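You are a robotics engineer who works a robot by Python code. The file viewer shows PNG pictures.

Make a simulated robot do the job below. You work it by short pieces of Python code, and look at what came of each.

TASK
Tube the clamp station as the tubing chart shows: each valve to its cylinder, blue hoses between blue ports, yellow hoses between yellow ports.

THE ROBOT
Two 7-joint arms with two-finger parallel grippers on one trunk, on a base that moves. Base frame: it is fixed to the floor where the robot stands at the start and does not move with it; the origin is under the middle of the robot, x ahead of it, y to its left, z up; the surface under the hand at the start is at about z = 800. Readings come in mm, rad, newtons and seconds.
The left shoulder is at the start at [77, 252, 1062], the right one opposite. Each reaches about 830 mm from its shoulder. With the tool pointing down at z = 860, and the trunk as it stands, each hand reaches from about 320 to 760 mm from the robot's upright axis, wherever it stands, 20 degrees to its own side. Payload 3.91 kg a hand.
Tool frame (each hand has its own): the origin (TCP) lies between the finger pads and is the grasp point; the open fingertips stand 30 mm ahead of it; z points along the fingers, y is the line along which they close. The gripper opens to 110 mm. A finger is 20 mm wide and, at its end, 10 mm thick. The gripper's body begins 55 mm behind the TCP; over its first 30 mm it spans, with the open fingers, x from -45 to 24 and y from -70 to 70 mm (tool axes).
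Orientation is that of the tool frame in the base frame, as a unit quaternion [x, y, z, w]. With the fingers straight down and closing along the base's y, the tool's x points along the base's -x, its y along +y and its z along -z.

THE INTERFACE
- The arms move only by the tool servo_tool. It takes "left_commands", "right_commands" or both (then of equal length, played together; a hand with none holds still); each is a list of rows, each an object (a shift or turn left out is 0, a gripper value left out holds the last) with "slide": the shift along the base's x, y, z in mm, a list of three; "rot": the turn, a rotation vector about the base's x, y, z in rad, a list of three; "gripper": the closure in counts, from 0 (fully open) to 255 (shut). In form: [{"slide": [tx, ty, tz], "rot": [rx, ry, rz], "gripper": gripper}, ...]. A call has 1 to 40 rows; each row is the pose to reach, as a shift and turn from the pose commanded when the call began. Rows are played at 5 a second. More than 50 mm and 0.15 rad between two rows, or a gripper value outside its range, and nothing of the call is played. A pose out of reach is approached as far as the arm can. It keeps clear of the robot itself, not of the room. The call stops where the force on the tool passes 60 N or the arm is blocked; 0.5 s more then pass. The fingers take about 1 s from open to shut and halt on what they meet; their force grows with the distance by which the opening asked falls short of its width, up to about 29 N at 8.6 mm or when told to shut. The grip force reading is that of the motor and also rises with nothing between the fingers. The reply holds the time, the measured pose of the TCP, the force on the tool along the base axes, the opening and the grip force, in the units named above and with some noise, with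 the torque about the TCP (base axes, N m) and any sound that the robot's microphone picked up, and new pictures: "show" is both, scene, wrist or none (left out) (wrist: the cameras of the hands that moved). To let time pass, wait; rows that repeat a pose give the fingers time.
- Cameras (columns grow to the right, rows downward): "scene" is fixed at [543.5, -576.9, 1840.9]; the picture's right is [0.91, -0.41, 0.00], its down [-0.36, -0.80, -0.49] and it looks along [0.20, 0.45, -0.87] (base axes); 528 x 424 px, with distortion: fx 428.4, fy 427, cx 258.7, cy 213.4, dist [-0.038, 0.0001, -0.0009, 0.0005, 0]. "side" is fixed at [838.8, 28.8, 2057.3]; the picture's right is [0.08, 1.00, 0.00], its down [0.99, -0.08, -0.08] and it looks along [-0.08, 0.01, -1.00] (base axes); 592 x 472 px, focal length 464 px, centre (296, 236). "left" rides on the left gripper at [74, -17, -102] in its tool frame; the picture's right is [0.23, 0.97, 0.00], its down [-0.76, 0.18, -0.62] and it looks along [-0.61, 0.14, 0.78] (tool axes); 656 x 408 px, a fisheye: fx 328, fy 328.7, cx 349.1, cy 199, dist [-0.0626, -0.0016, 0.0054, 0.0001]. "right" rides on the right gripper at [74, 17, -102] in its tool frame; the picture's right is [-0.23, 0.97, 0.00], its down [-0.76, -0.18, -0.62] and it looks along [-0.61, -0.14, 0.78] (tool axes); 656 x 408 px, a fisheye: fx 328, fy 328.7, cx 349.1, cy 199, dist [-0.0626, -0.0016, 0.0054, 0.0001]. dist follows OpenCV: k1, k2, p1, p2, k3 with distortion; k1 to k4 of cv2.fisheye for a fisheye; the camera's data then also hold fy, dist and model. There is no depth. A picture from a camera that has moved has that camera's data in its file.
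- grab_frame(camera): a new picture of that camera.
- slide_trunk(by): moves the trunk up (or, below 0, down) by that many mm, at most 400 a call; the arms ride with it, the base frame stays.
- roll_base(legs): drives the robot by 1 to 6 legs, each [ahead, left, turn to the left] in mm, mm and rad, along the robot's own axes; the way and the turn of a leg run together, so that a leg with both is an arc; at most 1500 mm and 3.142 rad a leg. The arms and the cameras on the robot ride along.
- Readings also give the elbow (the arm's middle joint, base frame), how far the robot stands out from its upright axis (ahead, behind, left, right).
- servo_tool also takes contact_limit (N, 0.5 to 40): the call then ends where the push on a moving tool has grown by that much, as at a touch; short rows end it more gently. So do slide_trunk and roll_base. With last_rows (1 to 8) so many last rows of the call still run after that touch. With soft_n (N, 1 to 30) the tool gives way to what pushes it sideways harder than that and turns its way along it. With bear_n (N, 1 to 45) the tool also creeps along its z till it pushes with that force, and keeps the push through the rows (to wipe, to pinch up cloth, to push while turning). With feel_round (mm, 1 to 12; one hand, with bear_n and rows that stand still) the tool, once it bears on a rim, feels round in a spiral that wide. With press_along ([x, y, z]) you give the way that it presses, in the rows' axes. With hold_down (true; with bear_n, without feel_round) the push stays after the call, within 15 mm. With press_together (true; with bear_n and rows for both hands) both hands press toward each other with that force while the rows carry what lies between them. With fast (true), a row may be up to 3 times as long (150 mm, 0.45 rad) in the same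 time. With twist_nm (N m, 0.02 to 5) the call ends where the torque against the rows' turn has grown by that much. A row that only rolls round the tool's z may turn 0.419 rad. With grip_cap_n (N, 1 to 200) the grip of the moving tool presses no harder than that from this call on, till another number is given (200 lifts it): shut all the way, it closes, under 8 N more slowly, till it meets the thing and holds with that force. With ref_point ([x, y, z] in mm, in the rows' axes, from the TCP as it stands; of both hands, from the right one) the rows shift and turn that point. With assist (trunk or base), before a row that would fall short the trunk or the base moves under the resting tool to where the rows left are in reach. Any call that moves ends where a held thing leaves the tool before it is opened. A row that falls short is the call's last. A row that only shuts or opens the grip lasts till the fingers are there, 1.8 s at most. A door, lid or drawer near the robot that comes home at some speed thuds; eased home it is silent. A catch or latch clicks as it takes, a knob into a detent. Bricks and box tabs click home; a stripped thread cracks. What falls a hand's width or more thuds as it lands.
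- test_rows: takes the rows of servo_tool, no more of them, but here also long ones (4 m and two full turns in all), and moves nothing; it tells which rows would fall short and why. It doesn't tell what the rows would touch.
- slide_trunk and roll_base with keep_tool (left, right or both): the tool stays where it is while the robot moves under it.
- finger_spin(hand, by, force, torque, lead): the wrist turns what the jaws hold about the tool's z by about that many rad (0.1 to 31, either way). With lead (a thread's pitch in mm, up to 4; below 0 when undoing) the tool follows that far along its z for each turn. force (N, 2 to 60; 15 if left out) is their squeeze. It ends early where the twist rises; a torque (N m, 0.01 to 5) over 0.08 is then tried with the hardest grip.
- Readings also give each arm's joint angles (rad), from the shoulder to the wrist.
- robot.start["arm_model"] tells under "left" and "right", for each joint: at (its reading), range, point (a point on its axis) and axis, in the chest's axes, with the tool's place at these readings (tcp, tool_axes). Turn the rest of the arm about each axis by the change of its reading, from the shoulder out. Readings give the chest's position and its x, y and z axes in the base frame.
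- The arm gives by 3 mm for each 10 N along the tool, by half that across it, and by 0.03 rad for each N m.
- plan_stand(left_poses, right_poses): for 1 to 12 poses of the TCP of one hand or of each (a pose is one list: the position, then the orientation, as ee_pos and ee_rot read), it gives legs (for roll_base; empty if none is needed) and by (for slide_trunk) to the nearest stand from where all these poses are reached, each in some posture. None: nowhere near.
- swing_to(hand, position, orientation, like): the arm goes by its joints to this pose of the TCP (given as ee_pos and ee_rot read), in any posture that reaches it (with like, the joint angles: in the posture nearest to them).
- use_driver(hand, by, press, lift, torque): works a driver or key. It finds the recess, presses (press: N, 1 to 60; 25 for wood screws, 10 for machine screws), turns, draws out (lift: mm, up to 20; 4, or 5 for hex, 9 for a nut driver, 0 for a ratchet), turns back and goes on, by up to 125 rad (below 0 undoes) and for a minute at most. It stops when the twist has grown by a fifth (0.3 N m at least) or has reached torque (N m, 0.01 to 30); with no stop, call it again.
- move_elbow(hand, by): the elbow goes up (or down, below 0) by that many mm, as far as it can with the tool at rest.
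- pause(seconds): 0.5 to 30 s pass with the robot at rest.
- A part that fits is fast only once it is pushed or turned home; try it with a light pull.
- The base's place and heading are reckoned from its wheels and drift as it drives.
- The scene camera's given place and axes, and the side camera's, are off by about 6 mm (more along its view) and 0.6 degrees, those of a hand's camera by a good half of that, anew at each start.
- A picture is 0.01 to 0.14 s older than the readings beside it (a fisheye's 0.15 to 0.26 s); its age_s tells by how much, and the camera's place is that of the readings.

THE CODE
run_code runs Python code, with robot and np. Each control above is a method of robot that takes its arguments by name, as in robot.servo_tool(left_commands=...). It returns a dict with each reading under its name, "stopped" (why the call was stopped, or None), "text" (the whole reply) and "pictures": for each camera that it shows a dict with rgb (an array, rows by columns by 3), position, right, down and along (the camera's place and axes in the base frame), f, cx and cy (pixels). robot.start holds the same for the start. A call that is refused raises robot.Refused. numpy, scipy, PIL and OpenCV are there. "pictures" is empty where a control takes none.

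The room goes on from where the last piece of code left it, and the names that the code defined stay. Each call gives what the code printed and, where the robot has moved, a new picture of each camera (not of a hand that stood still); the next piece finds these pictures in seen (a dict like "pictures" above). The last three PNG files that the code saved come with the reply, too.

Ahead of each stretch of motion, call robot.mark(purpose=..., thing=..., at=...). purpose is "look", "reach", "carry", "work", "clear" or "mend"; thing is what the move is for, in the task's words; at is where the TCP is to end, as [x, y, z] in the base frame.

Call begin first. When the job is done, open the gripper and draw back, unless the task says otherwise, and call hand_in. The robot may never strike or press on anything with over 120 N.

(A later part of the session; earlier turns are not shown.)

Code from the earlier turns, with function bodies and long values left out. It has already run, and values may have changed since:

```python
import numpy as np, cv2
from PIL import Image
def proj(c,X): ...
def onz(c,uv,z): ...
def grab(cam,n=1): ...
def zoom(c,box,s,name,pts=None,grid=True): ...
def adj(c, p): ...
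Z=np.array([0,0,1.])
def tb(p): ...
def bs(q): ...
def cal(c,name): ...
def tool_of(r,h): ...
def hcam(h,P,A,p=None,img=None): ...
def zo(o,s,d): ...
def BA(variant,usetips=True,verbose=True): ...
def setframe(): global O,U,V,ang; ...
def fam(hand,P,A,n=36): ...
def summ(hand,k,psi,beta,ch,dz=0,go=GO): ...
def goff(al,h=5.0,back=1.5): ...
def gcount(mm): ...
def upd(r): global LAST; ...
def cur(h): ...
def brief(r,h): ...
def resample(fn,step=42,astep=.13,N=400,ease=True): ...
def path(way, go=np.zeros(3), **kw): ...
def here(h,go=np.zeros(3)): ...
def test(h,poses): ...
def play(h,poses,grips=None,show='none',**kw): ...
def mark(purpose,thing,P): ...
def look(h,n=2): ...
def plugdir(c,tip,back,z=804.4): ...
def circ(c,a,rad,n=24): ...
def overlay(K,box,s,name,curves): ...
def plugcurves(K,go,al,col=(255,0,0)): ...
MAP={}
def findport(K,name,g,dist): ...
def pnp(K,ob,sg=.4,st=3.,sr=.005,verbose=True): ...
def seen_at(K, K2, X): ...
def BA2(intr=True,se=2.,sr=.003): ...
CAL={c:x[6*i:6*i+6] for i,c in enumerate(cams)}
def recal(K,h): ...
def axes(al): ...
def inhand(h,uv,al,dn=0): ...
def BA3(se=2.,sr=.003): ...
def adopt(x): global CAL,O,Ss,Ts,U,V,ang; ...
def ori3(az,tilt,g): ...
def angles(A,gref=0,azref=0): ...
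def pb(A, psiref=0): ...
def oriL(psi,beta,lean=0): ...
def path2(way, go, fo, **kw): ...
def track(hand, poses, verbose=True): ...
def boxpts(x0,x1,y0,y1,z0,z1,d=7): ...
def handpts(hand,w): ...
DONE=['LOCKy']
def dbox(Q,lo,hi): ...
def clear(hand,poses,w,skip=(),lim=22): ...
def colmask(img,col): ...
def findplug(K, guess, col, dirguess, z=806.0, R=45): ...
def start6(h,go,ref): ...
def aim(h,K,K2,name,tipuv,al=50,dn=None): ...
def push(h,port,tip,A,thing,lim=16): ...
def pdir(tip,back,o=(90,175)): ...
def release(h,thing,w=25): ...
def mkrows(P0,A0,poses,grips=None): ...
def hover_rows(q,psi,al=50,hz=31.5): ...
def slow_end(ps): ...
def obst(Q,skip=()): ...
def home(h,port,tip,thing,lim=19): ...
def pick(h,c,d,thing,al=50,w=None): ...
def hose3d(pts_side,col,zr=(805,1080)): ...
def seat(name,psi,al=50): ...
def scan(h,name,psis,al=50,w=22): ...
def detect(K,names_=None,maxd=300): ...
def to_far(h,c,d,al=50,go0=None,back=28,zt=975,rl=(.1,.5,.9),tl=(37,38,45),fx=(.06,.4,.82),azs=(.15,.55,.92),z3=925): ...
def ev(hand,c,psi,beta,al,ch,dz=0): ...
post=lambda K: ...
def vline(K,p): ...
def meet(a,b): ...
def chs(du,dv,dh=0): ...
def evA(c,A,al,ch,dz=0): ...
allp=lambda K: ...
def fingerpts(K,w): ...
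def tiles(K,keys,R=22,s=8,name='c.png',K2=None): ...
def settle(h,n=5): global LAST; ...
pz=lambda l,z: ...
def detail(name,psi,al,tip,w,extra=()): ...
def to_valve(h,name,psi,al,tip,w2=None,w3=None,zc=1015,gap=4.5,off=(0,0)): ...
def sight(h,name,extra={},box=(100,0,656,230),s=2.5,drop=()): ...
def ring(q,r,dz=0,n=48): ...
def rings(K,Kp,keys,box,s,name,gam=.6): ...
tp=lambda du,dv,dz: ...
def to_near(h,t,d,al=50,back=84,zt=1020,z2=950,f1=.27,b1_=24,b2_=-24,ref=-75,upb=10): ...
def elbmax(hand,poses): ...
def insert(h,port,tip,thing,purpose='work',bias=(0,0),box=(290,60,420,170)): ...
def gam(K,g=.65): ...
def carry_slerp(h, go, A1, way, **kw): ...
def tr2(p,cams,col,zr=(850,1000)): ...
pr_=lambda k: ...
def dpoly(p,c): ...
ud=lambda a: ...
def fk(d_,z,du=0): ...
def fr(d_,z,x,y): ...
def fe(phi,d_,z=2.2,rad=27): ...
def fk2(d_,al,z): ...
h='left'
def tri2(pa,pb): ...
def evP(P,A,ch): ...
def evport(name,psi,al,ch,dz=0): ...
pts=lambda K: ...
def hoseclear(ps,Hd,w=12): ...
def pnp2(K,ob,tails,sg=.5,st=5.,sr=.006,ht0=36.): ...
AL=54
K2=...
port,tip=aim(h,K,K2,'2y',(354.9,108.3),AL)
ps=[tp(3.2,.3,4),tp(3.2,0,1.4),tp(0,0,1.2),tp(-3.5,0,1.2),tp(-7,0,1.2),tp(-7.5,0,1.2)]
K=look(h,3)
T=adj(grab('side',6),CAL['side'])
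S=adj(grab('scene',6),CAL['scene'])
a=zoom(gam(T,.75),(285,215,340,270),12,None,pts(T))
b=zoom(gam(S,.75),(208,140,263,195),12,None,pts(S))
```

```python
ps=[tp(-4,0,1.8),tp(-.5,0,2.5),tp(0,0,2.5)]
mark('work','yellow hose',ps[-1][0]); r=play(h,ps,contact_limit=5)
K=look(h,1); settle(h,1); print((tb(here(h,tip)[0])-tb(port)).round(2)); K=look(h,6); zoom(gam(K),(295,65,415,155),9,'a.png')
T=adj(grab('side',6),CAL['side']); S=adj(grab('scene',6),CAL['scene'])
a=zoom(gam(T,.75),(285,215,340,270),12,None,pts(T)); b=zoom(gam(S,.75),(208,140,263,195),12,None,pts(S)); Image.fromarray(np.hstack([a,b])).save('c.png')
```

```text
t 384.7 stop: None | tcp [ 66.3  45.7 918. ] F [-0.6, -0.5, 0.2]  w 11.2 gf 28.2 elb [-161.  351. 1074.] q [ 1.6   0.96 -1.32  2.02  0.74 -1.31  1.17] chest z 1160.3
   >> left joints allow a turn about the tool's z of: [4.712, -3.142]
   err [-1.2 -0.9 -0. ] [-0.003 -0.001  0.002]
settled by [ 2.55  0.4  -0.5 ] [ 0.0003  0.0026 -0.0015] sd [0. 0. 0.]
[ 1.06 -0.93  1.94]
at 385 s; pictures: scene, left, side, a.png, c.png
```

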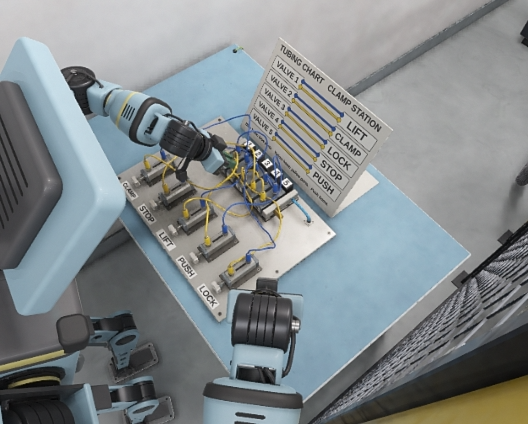

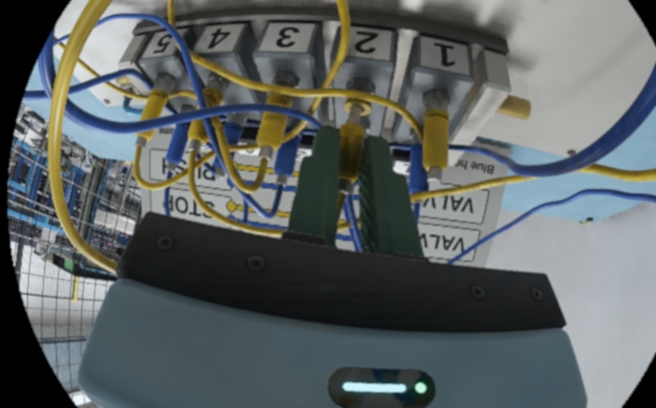

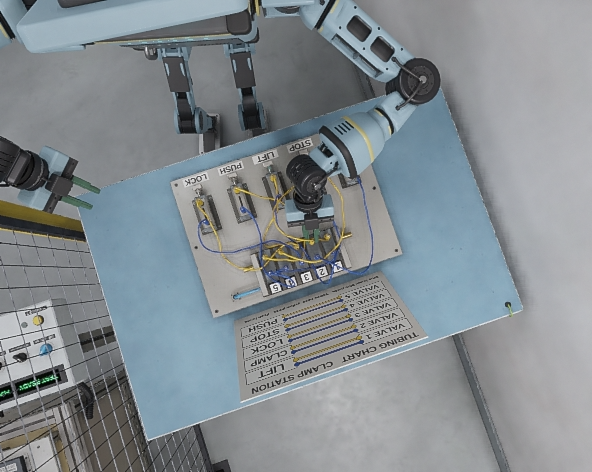

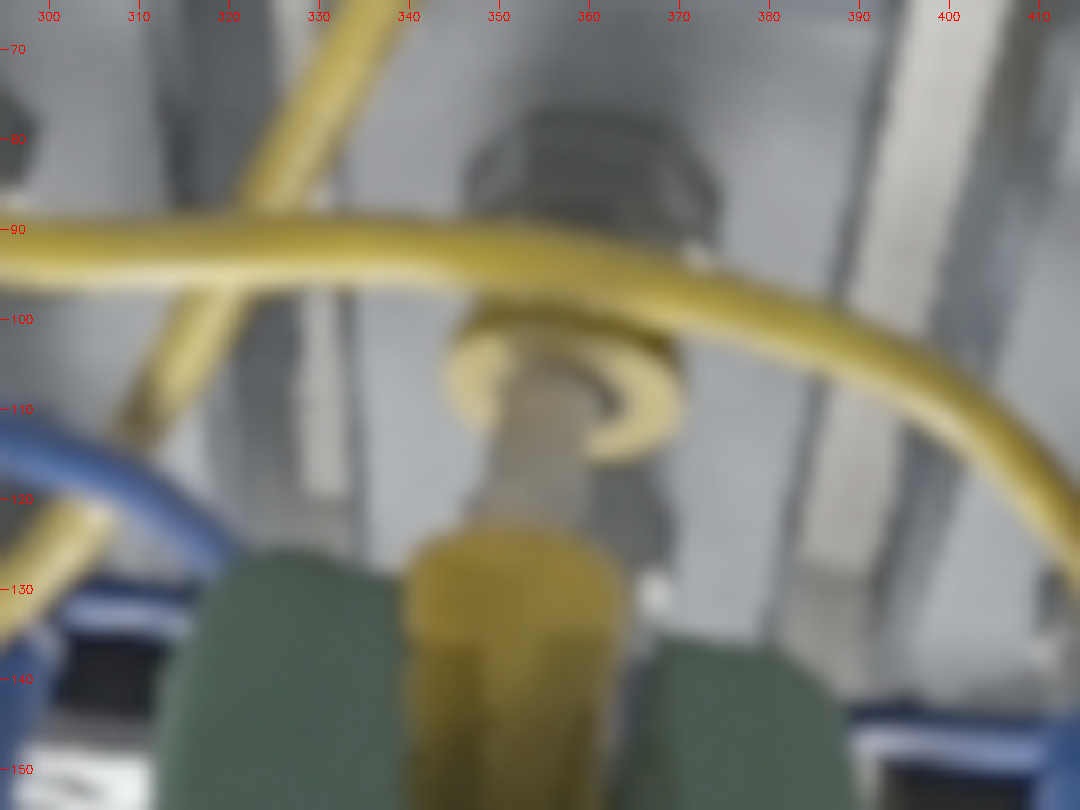

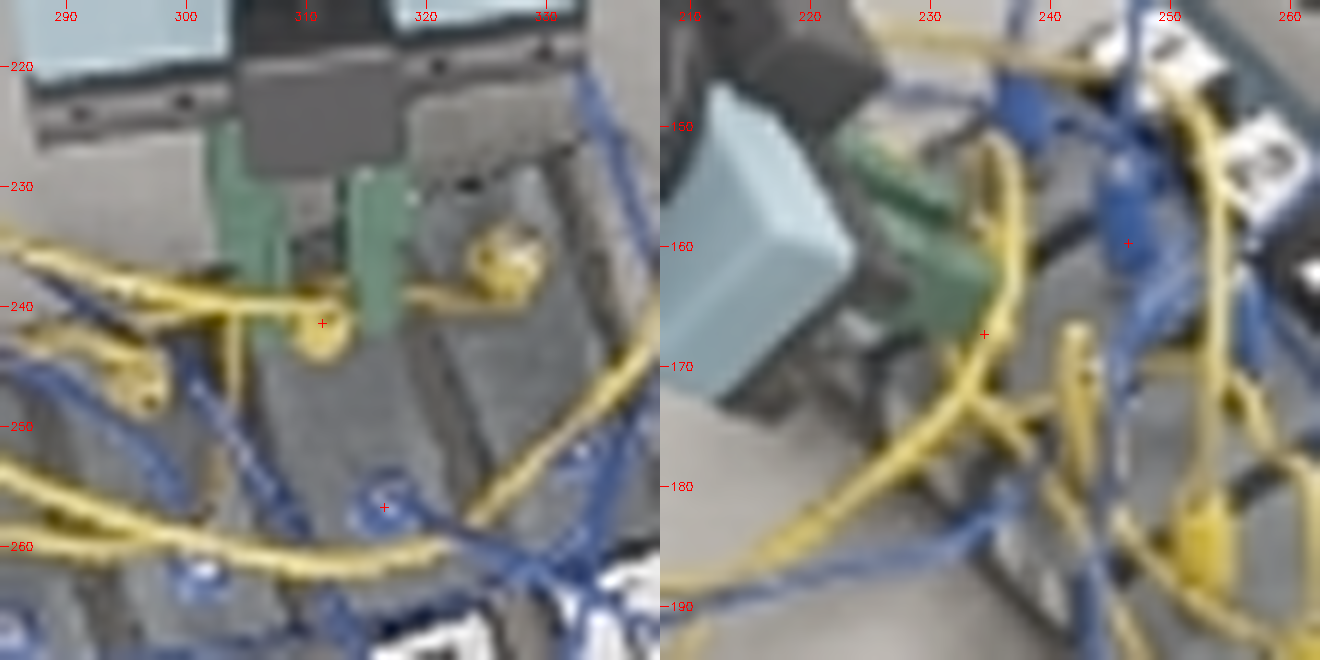

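```python
A=cur(h)[1]
ps=[tp(0,0.2,z) for z in (1.8,1.2,-1,-3.5,-6,-8.5)]
mark('work','yellow hose',tp(0,0,-12)[0])
r=upd(robot.servo_tool(left_commands=mkrows(*cur(h),ps),contact_limit=9)); brief(r,h)
d=tb(here(h,tip)[0])-tb(port); print('tip - port',d.round(2)); snap=False
if d[2]<-3.2: snap=home(h,port,tip,'yellow hose')
K=look(h,2); zoom(gam(K),(290,60,420,170),7,'a.png'); print('SNAP',snap)
if snap: DONE.append('2y')
```

```text
t 386.2 stop: None | tcp [ 66.3  46.8 911. ] F [0.0, 0.4, 4.9]  w 11.2 gf 28.9 elb [-162.  353. 1072.] q [ 1.58  0.96 -1.32  2.02  0.72 -1.29  1.18] chest z 1160.3
   >> left joints allow a turn about the tool's z of: [4.712, -3.142]
tip - port [-1.21  0.48 -4.47]
t 388.0 stop: stopped in row 6 (left hand): the force on the tool changed by as much as was asked; the commanded pose now lies on the row's line, as far along as the tool got | tcp [ 66.3  46.8 904. ] F [-0.6, -1.4, 1.5]  w 11.2 gf 28.7 elb [-166.  355. 1063.] q [ 1.56  0.97 -1.32  2.02  0.69 -1.28  1.18] chest z 1160.2
   >> left joints allow a turn about the tool's z of: [4.712, -3.142]
   >> heard: snap
   >> stopped in row 6 (left hand): the force on the tool changed by as much as was asked; the commanded pose now lies on the row's line, as far along as the tool got
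tip - port [ -0.63   0.22 -11.2 ]
SNAP True
at 388 s; pictures: scene, left, side, a.png
```

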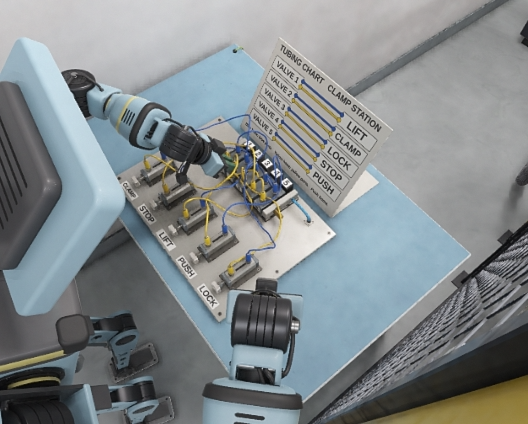

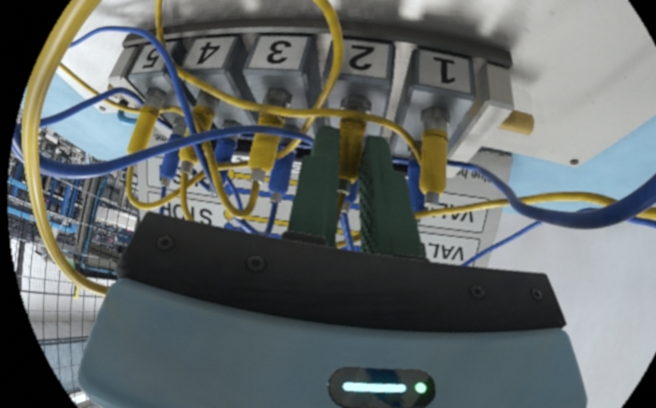

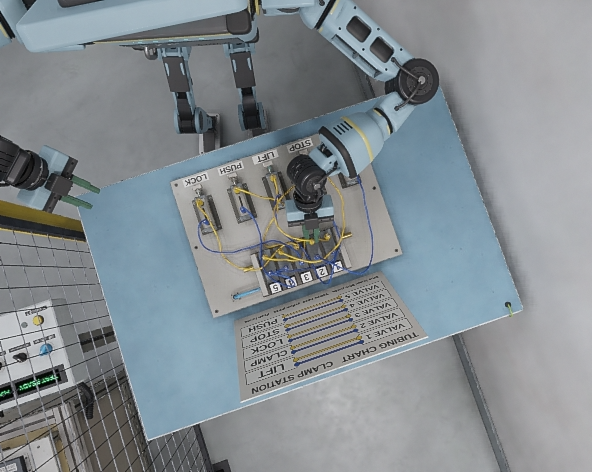

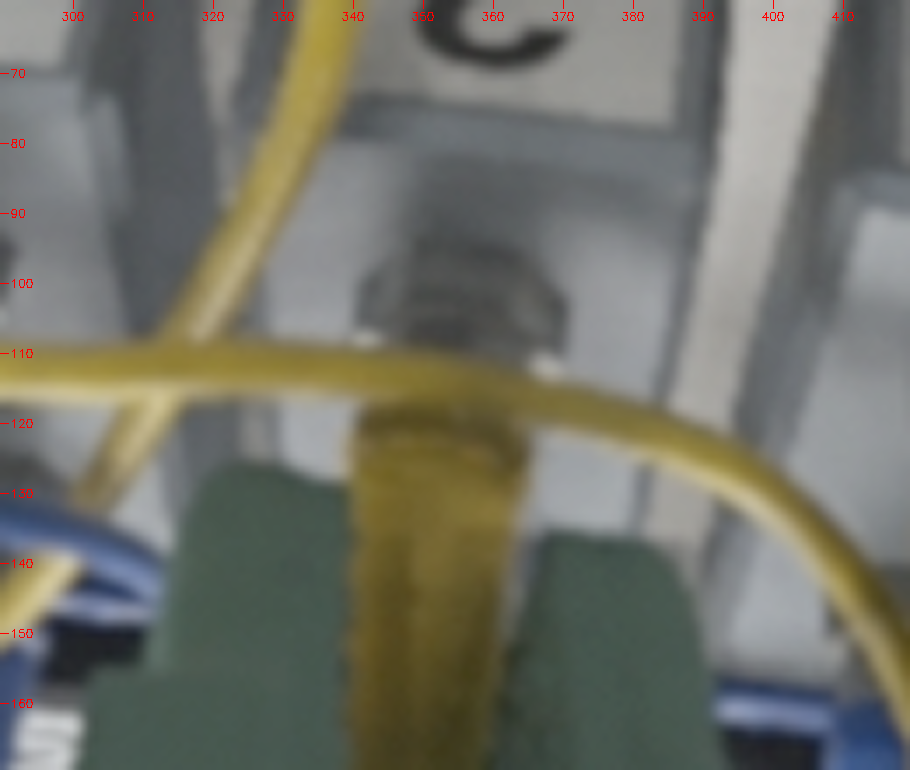

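```python
r=release(h,'yellow hose',22)
P,A=cur(h); ax=-A[:,2]
ps=[(P+ax*s+Z*z,A) for s,z in ((10,1),(26,4),(44,12),(56,28),(62,48),(64,60))]
mark('clear','yellow hose',ps[-1][0]); r=play(h,ps)
T=adj(grab('side',4),CAL['side']); S=adj(grab('scene',4),CAL['scene']); KR=look('right',4)
a=zoom(gam(T,.75),(240,135,385,285),5,None); b=zoom(gam(S,.75),(110,90,270,240),5,None); Image.fromarray(np.hstack([a,b])).save('c.png')
zoom(gam(KR,.75),(380,70,620,270),4,'b.png')
```

```text
t 390.5 stop: None | tcp [  29.    56.9 1013.6] F [0.7, -0.2, 0.4]  w 22.5 gf 0.0 elb [-162.  367. 1110.] q [ 1.75  1.03 -1.2   2.21  0.96 -1.52  1.17] chest z 1158.8
   >> left joints allow a turn about the tool's z of: [4.363, -2.269]
   err [ 0.5  2.8 -1.6] [ 0.004  0.006 -0.001]
at 390 s; pictures: scene, left, side, c.png, b.png
```

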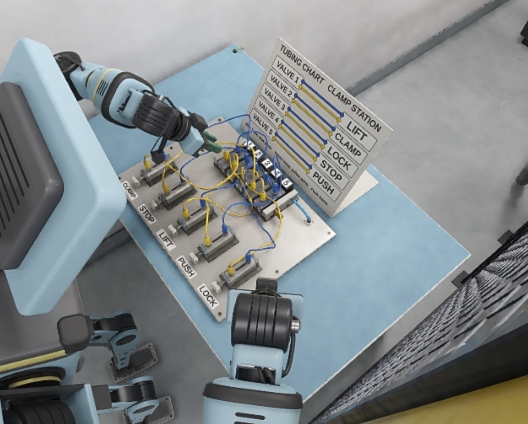

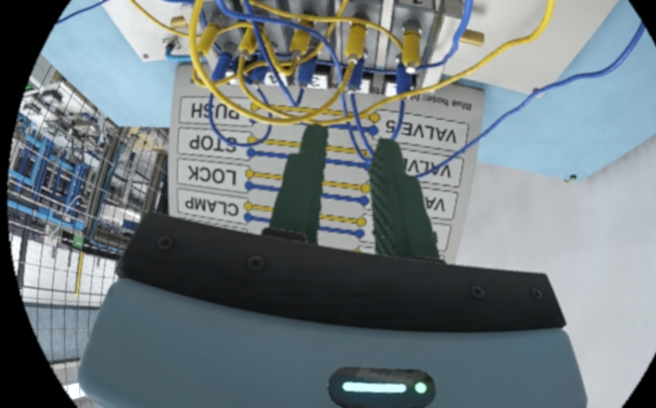

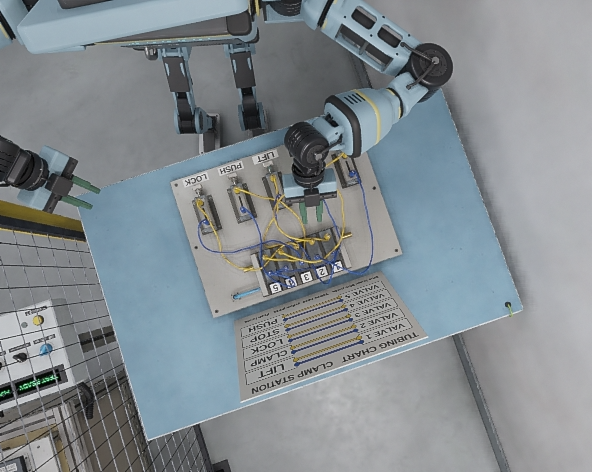

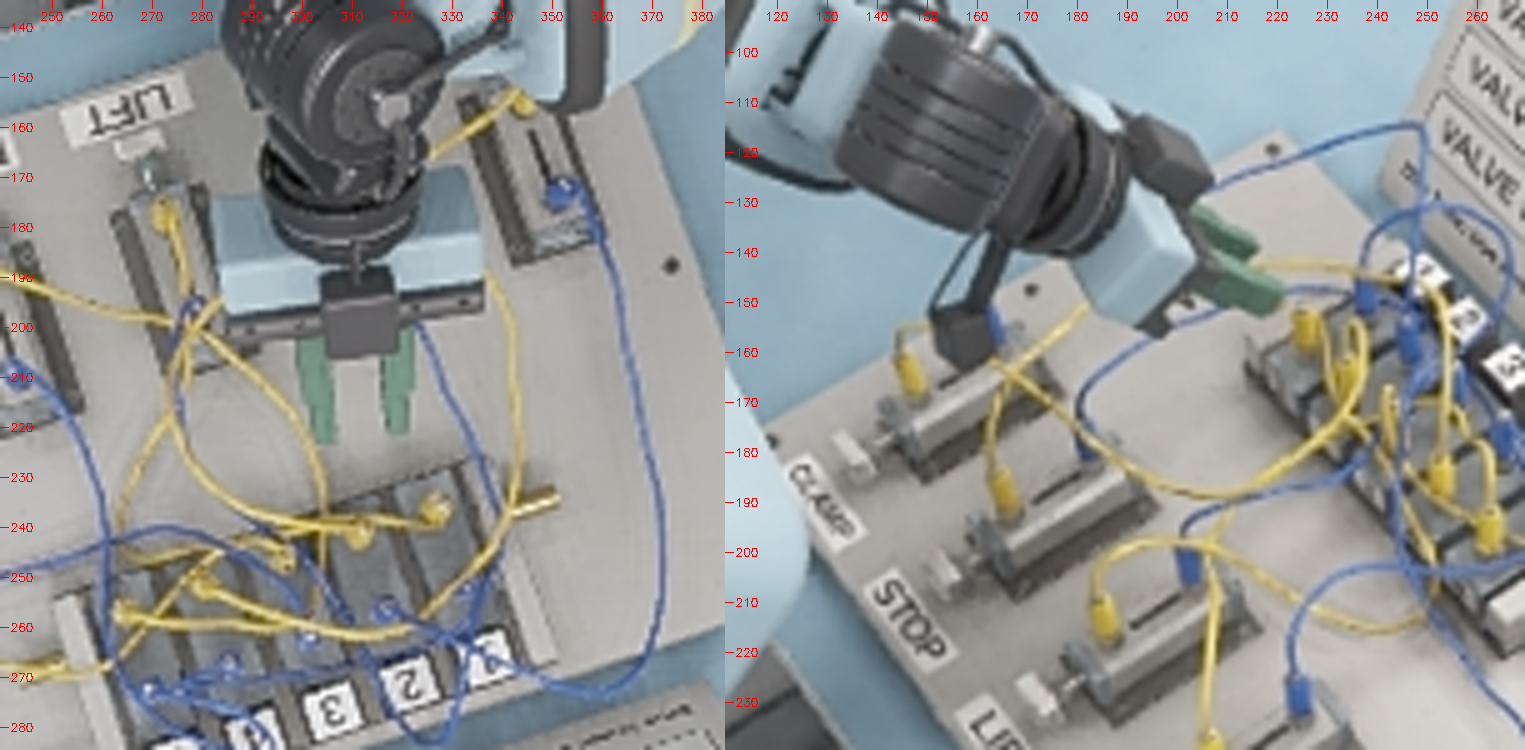

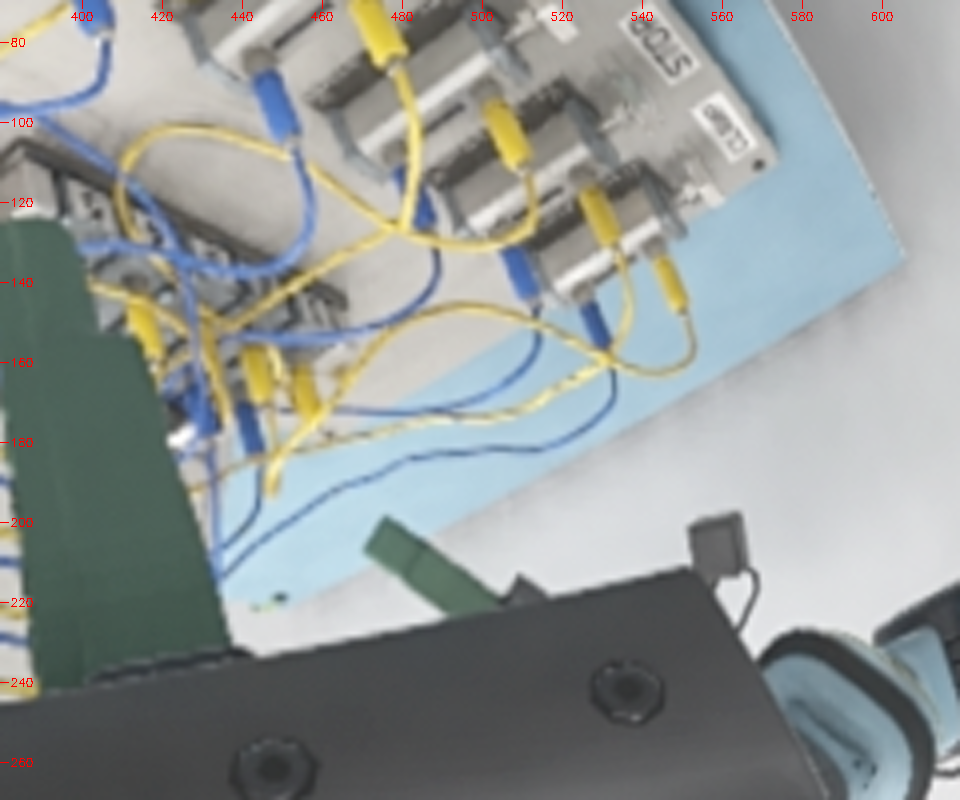

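```python
g0=np.zeros(3); s0=start6(h,g0,0)
way=[s0,[25,120,1075,-14,28,0],[20,300,1125,-22,14,0]]
ps=path2(way,g0,oriL); ok=test(h,ps); print(elbmax(h,ps)); clear(h,ps,110,[],60)
if ok:
    n=len(ps); g=[int(round(gcount(22)*max(0,1-max(0,i-1)/(n-4)))) for i in range(n)]
    mark('clear','yellow hose',ps[-1][0])
    r=upd(robot.servo_tool(left_commands=mkrows(*cur(h),ps,g),right_commands=[{'gripper':x} for x in g])); print(r['text'])
    T=adj(grab('side',6),CAL['side']); S=adj(grab('scene',6),CAL['scene'])
    zoom(gam(T,.75),(170,120,400,320),5,'a.png'); zoom(gam(S,.75),(115,100,330,310),5,'b.png')
```

```text
test 8 every row is in reach
elbow v 445 (bound 453) margin 0.12 n 8
clearance {}
t: 392.6
left_ee_pos: [630.1, 322.0, 1124.3]
left_ee_rot: [0.073, 0.99, -0.008, 0.122]
left_force: [0.3, 0.3, 0.1]
left_moment: [0.01, -0.03, -0.03]
left_grip_width: 109.8
left_finger_force: 0.0
left_joint angles: [1.883, 1.419, -0.956, 1.77, 1.597, -1.819, 0.211]
left_elbow: [324.3, 397.4, 1163.7]
right_ee_pos: [640.0, -374.8, 1142.5]
right_ee_rot: [-0.489, 0.843, 0.114, 0.193]
right_force: [-0.6, 0.0, 0.1]
right_moment: [0.0, 0.04, 0.02]
right_grip_width: 110.2
right_finger_force: 0.0
right_joint angles: [2.484, 0.981, -1.662, 1.997, 1.96, -1.286, -0.031]
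right_elbow: [420.2, -691.3, 1248.8]
left joints allow a turn about the tool's z of: [3.142, -2.793]
right joints allow a turn about the tool's z of: [3.142, -2.967]
trunk travel left (down, up): [-415.0, 100.0]
robot x, y, heading: [177.9, -175.6, -0.011]
stands out: [531.0, 283.0, 642.0, 580.0]
chest position: [220.1, -174.4, 1163.6]
chest axes: [[0.9067, -0.0126, -0.4215], [0.0139, 0.9999, 0.0001], [0.4215, -0.0059, 0.9068]]
at 393 s; pictures: scene, right, left, side, a.png, b.png
```

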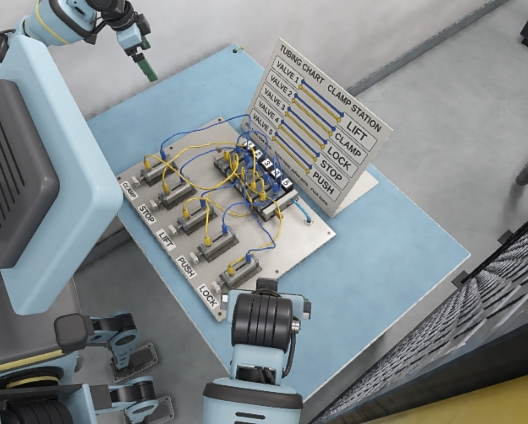

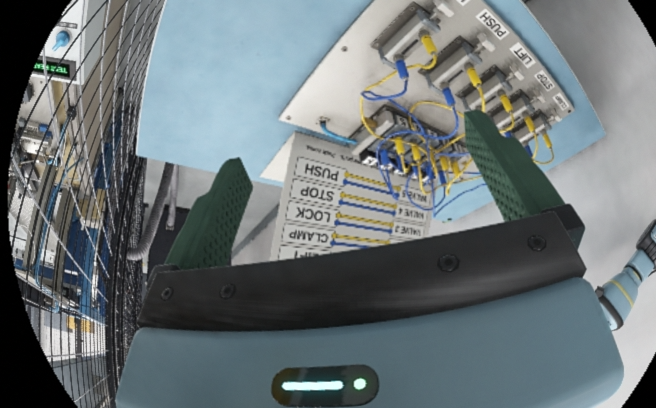

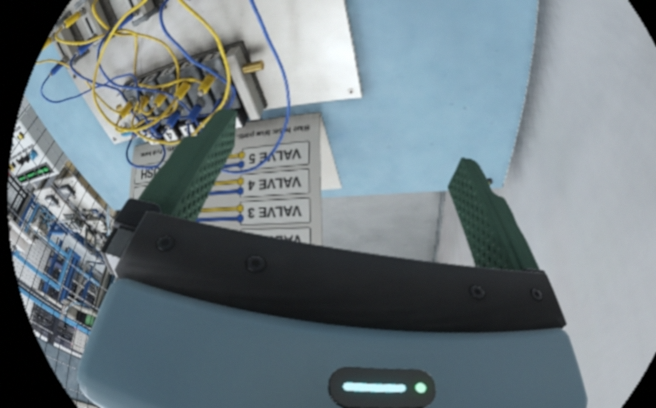

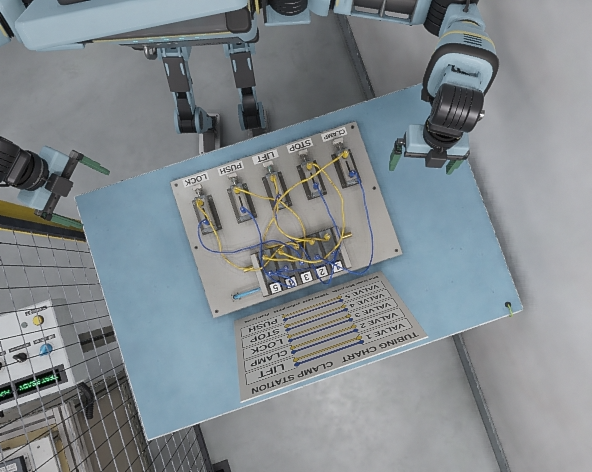

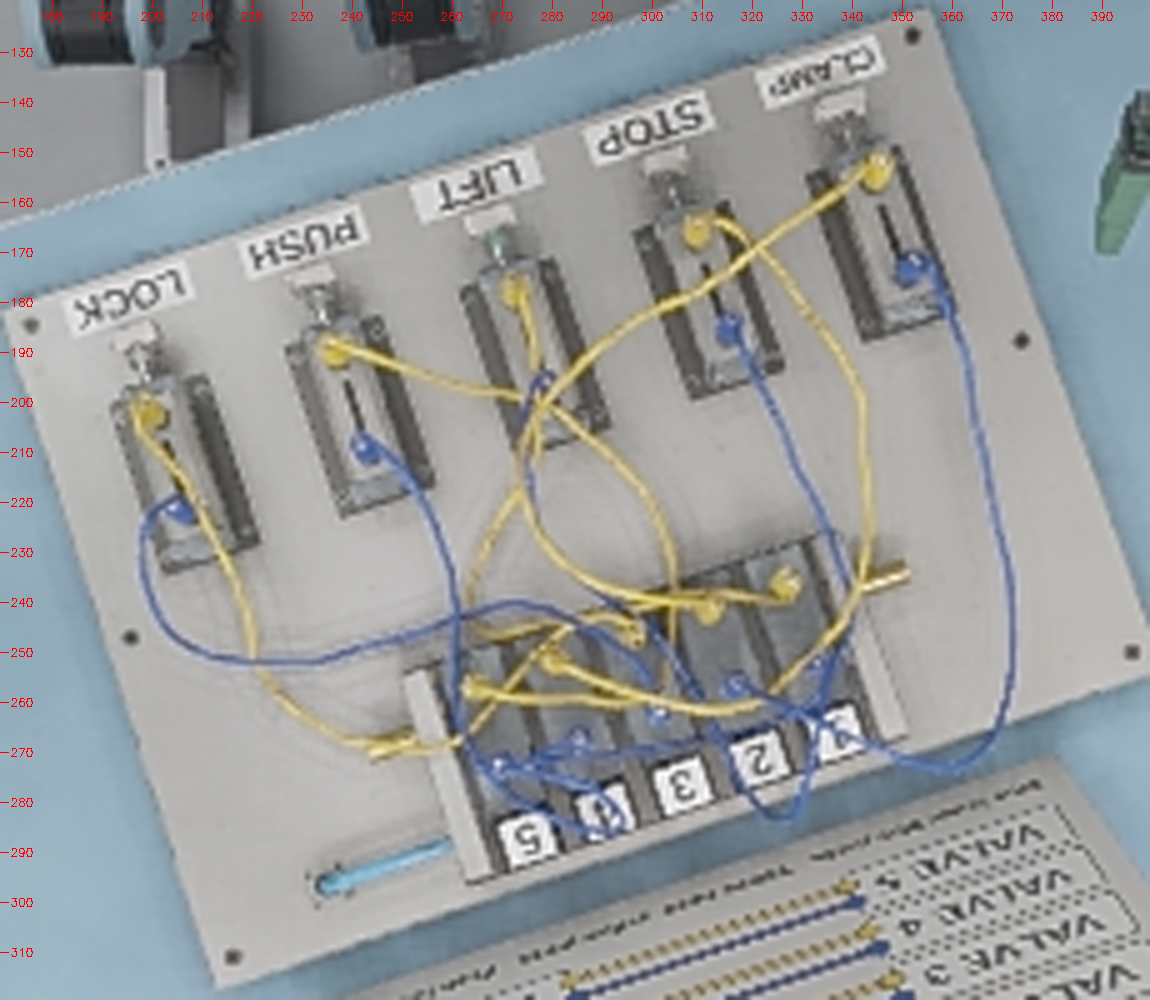

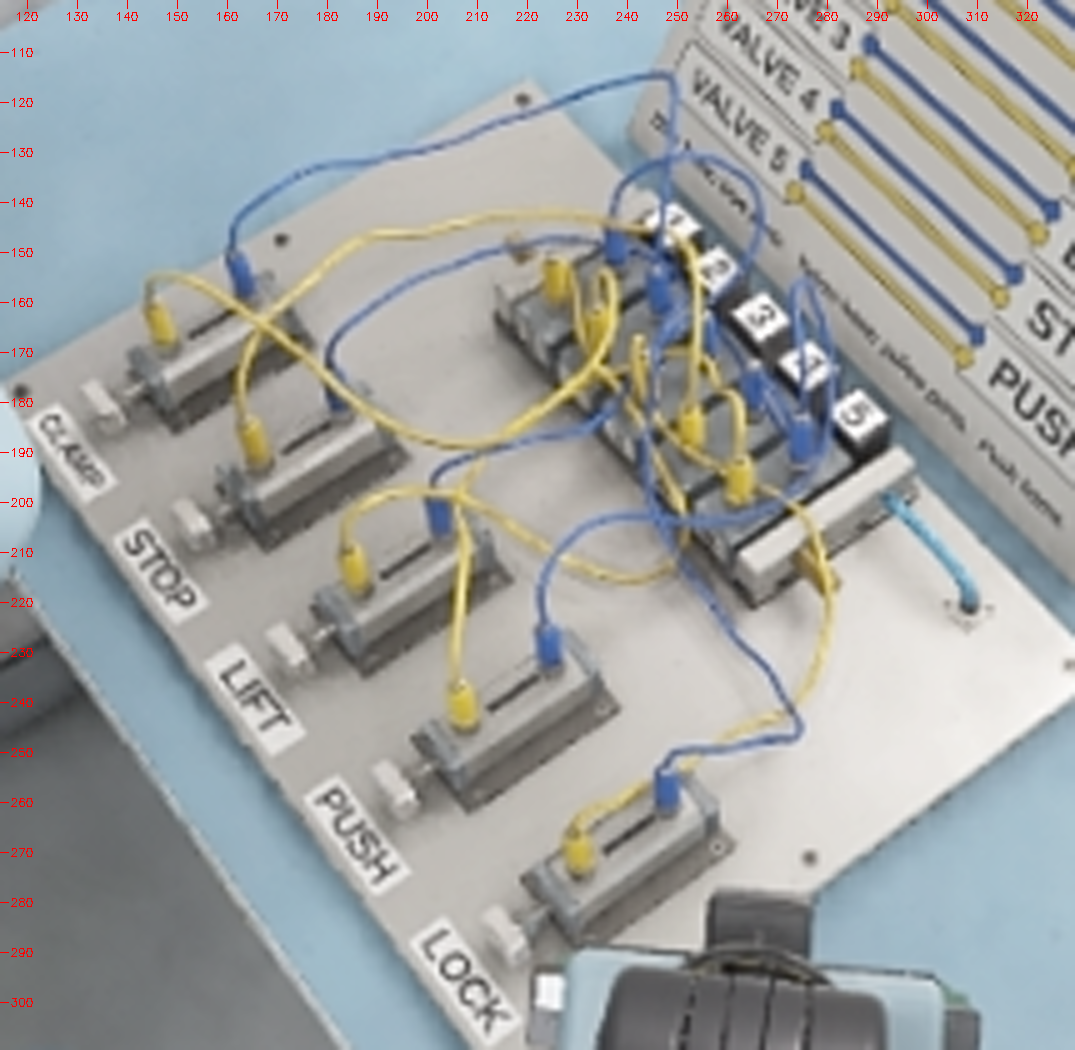

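```python
print(len(DONE),sorted(DONE))
zoom(gam(S,.85),(235,30,400,220),5,'a.png')
KL=look('left',6); KR=look('right',6)
def seat(K,box,s):
    im=zoom(gam(K,.7),box,s,None)
    for k in DONE:
        for z,col in ((0,(255,0,0)),(33,(0,255,0))):
            p=(proj(K,bs(MAP[k])+Z*z)[0]-box[:2]+.5)*s; cv2.circle(im,(int(p[0]),int(p[1])),2,col,-1)
    return im
Image.fromarray(seat(S,(135,135,290,285),7)).save('b.png')
a=seat(KR,(355,20,565,200),4); b=seat(KL,(40,0,260,180),4); Image.fromarray(np.hstack([a,b])).save('c.png')
```

```text
20 ['1b', '1y', '2b', '2y', '3b', '3y', '4b', '4y', '5b', '5y', 'CLAMPb', 'CLAMPy', 'LIFTb', 'LIFTy', 'LOCKb', 'LOCKy', 'PUSHb', 'PUSHy', 'STOPb', 'STOPy']
at 393 s; pictures: a.png, b.png, c.png
```

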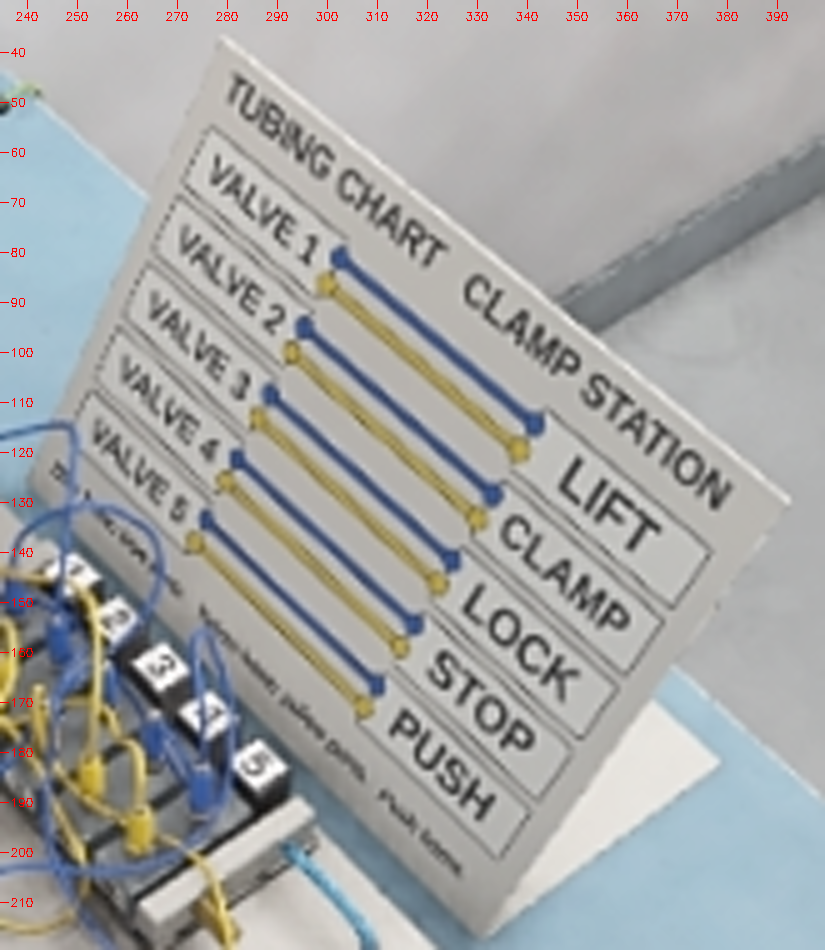

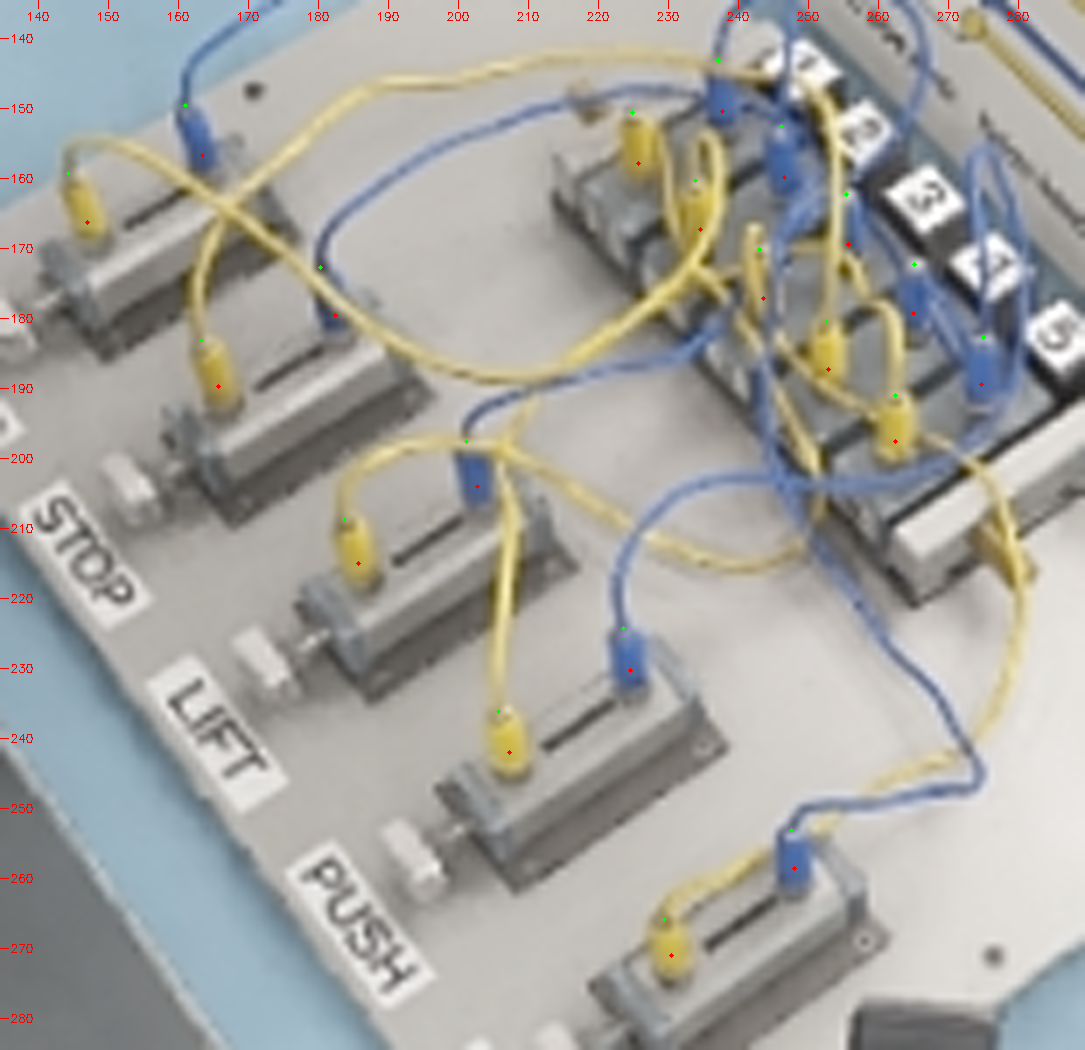

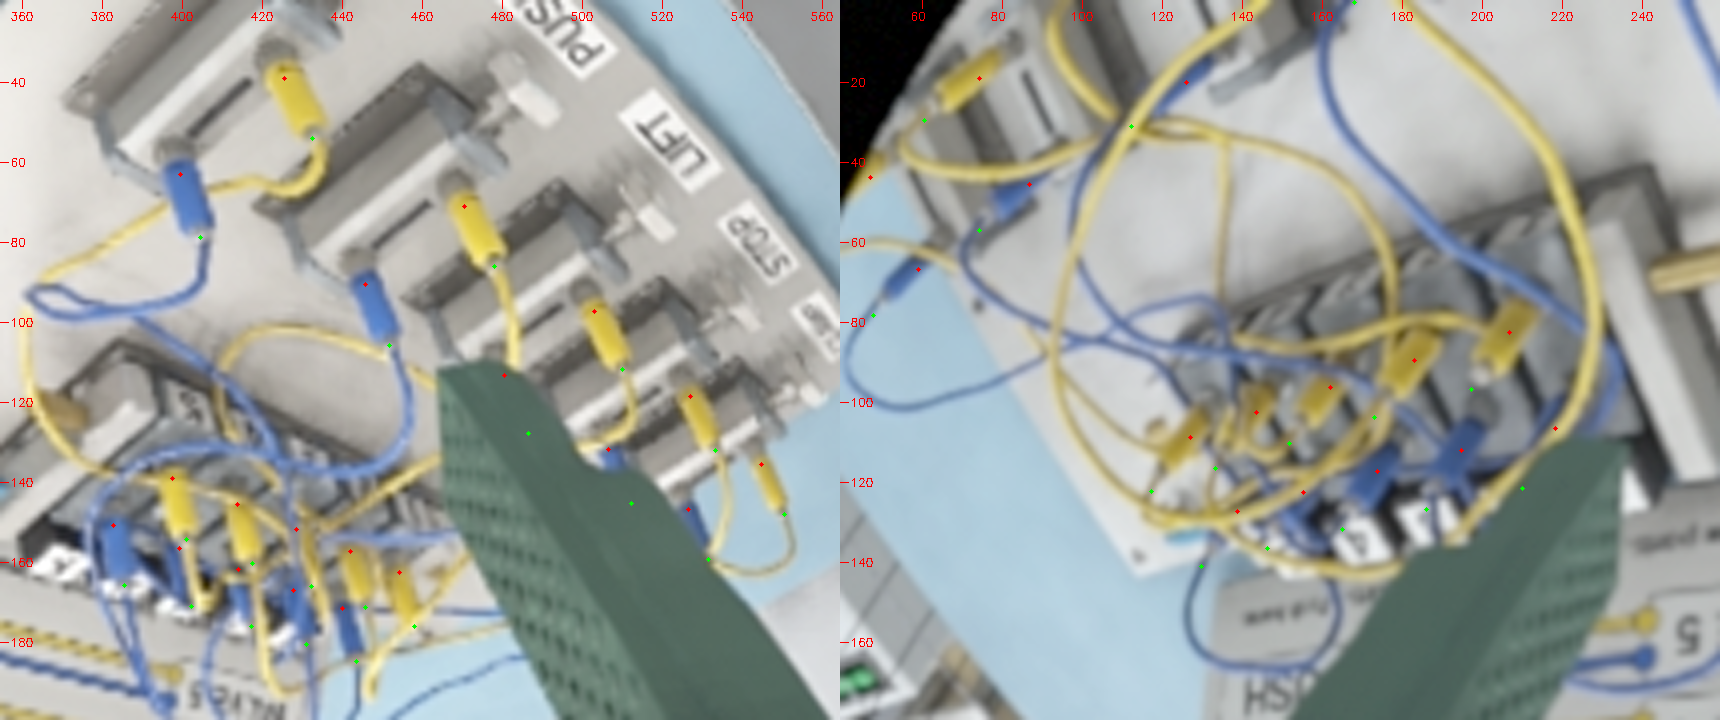

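Request:
hand_in()

```text
Handed in.
```

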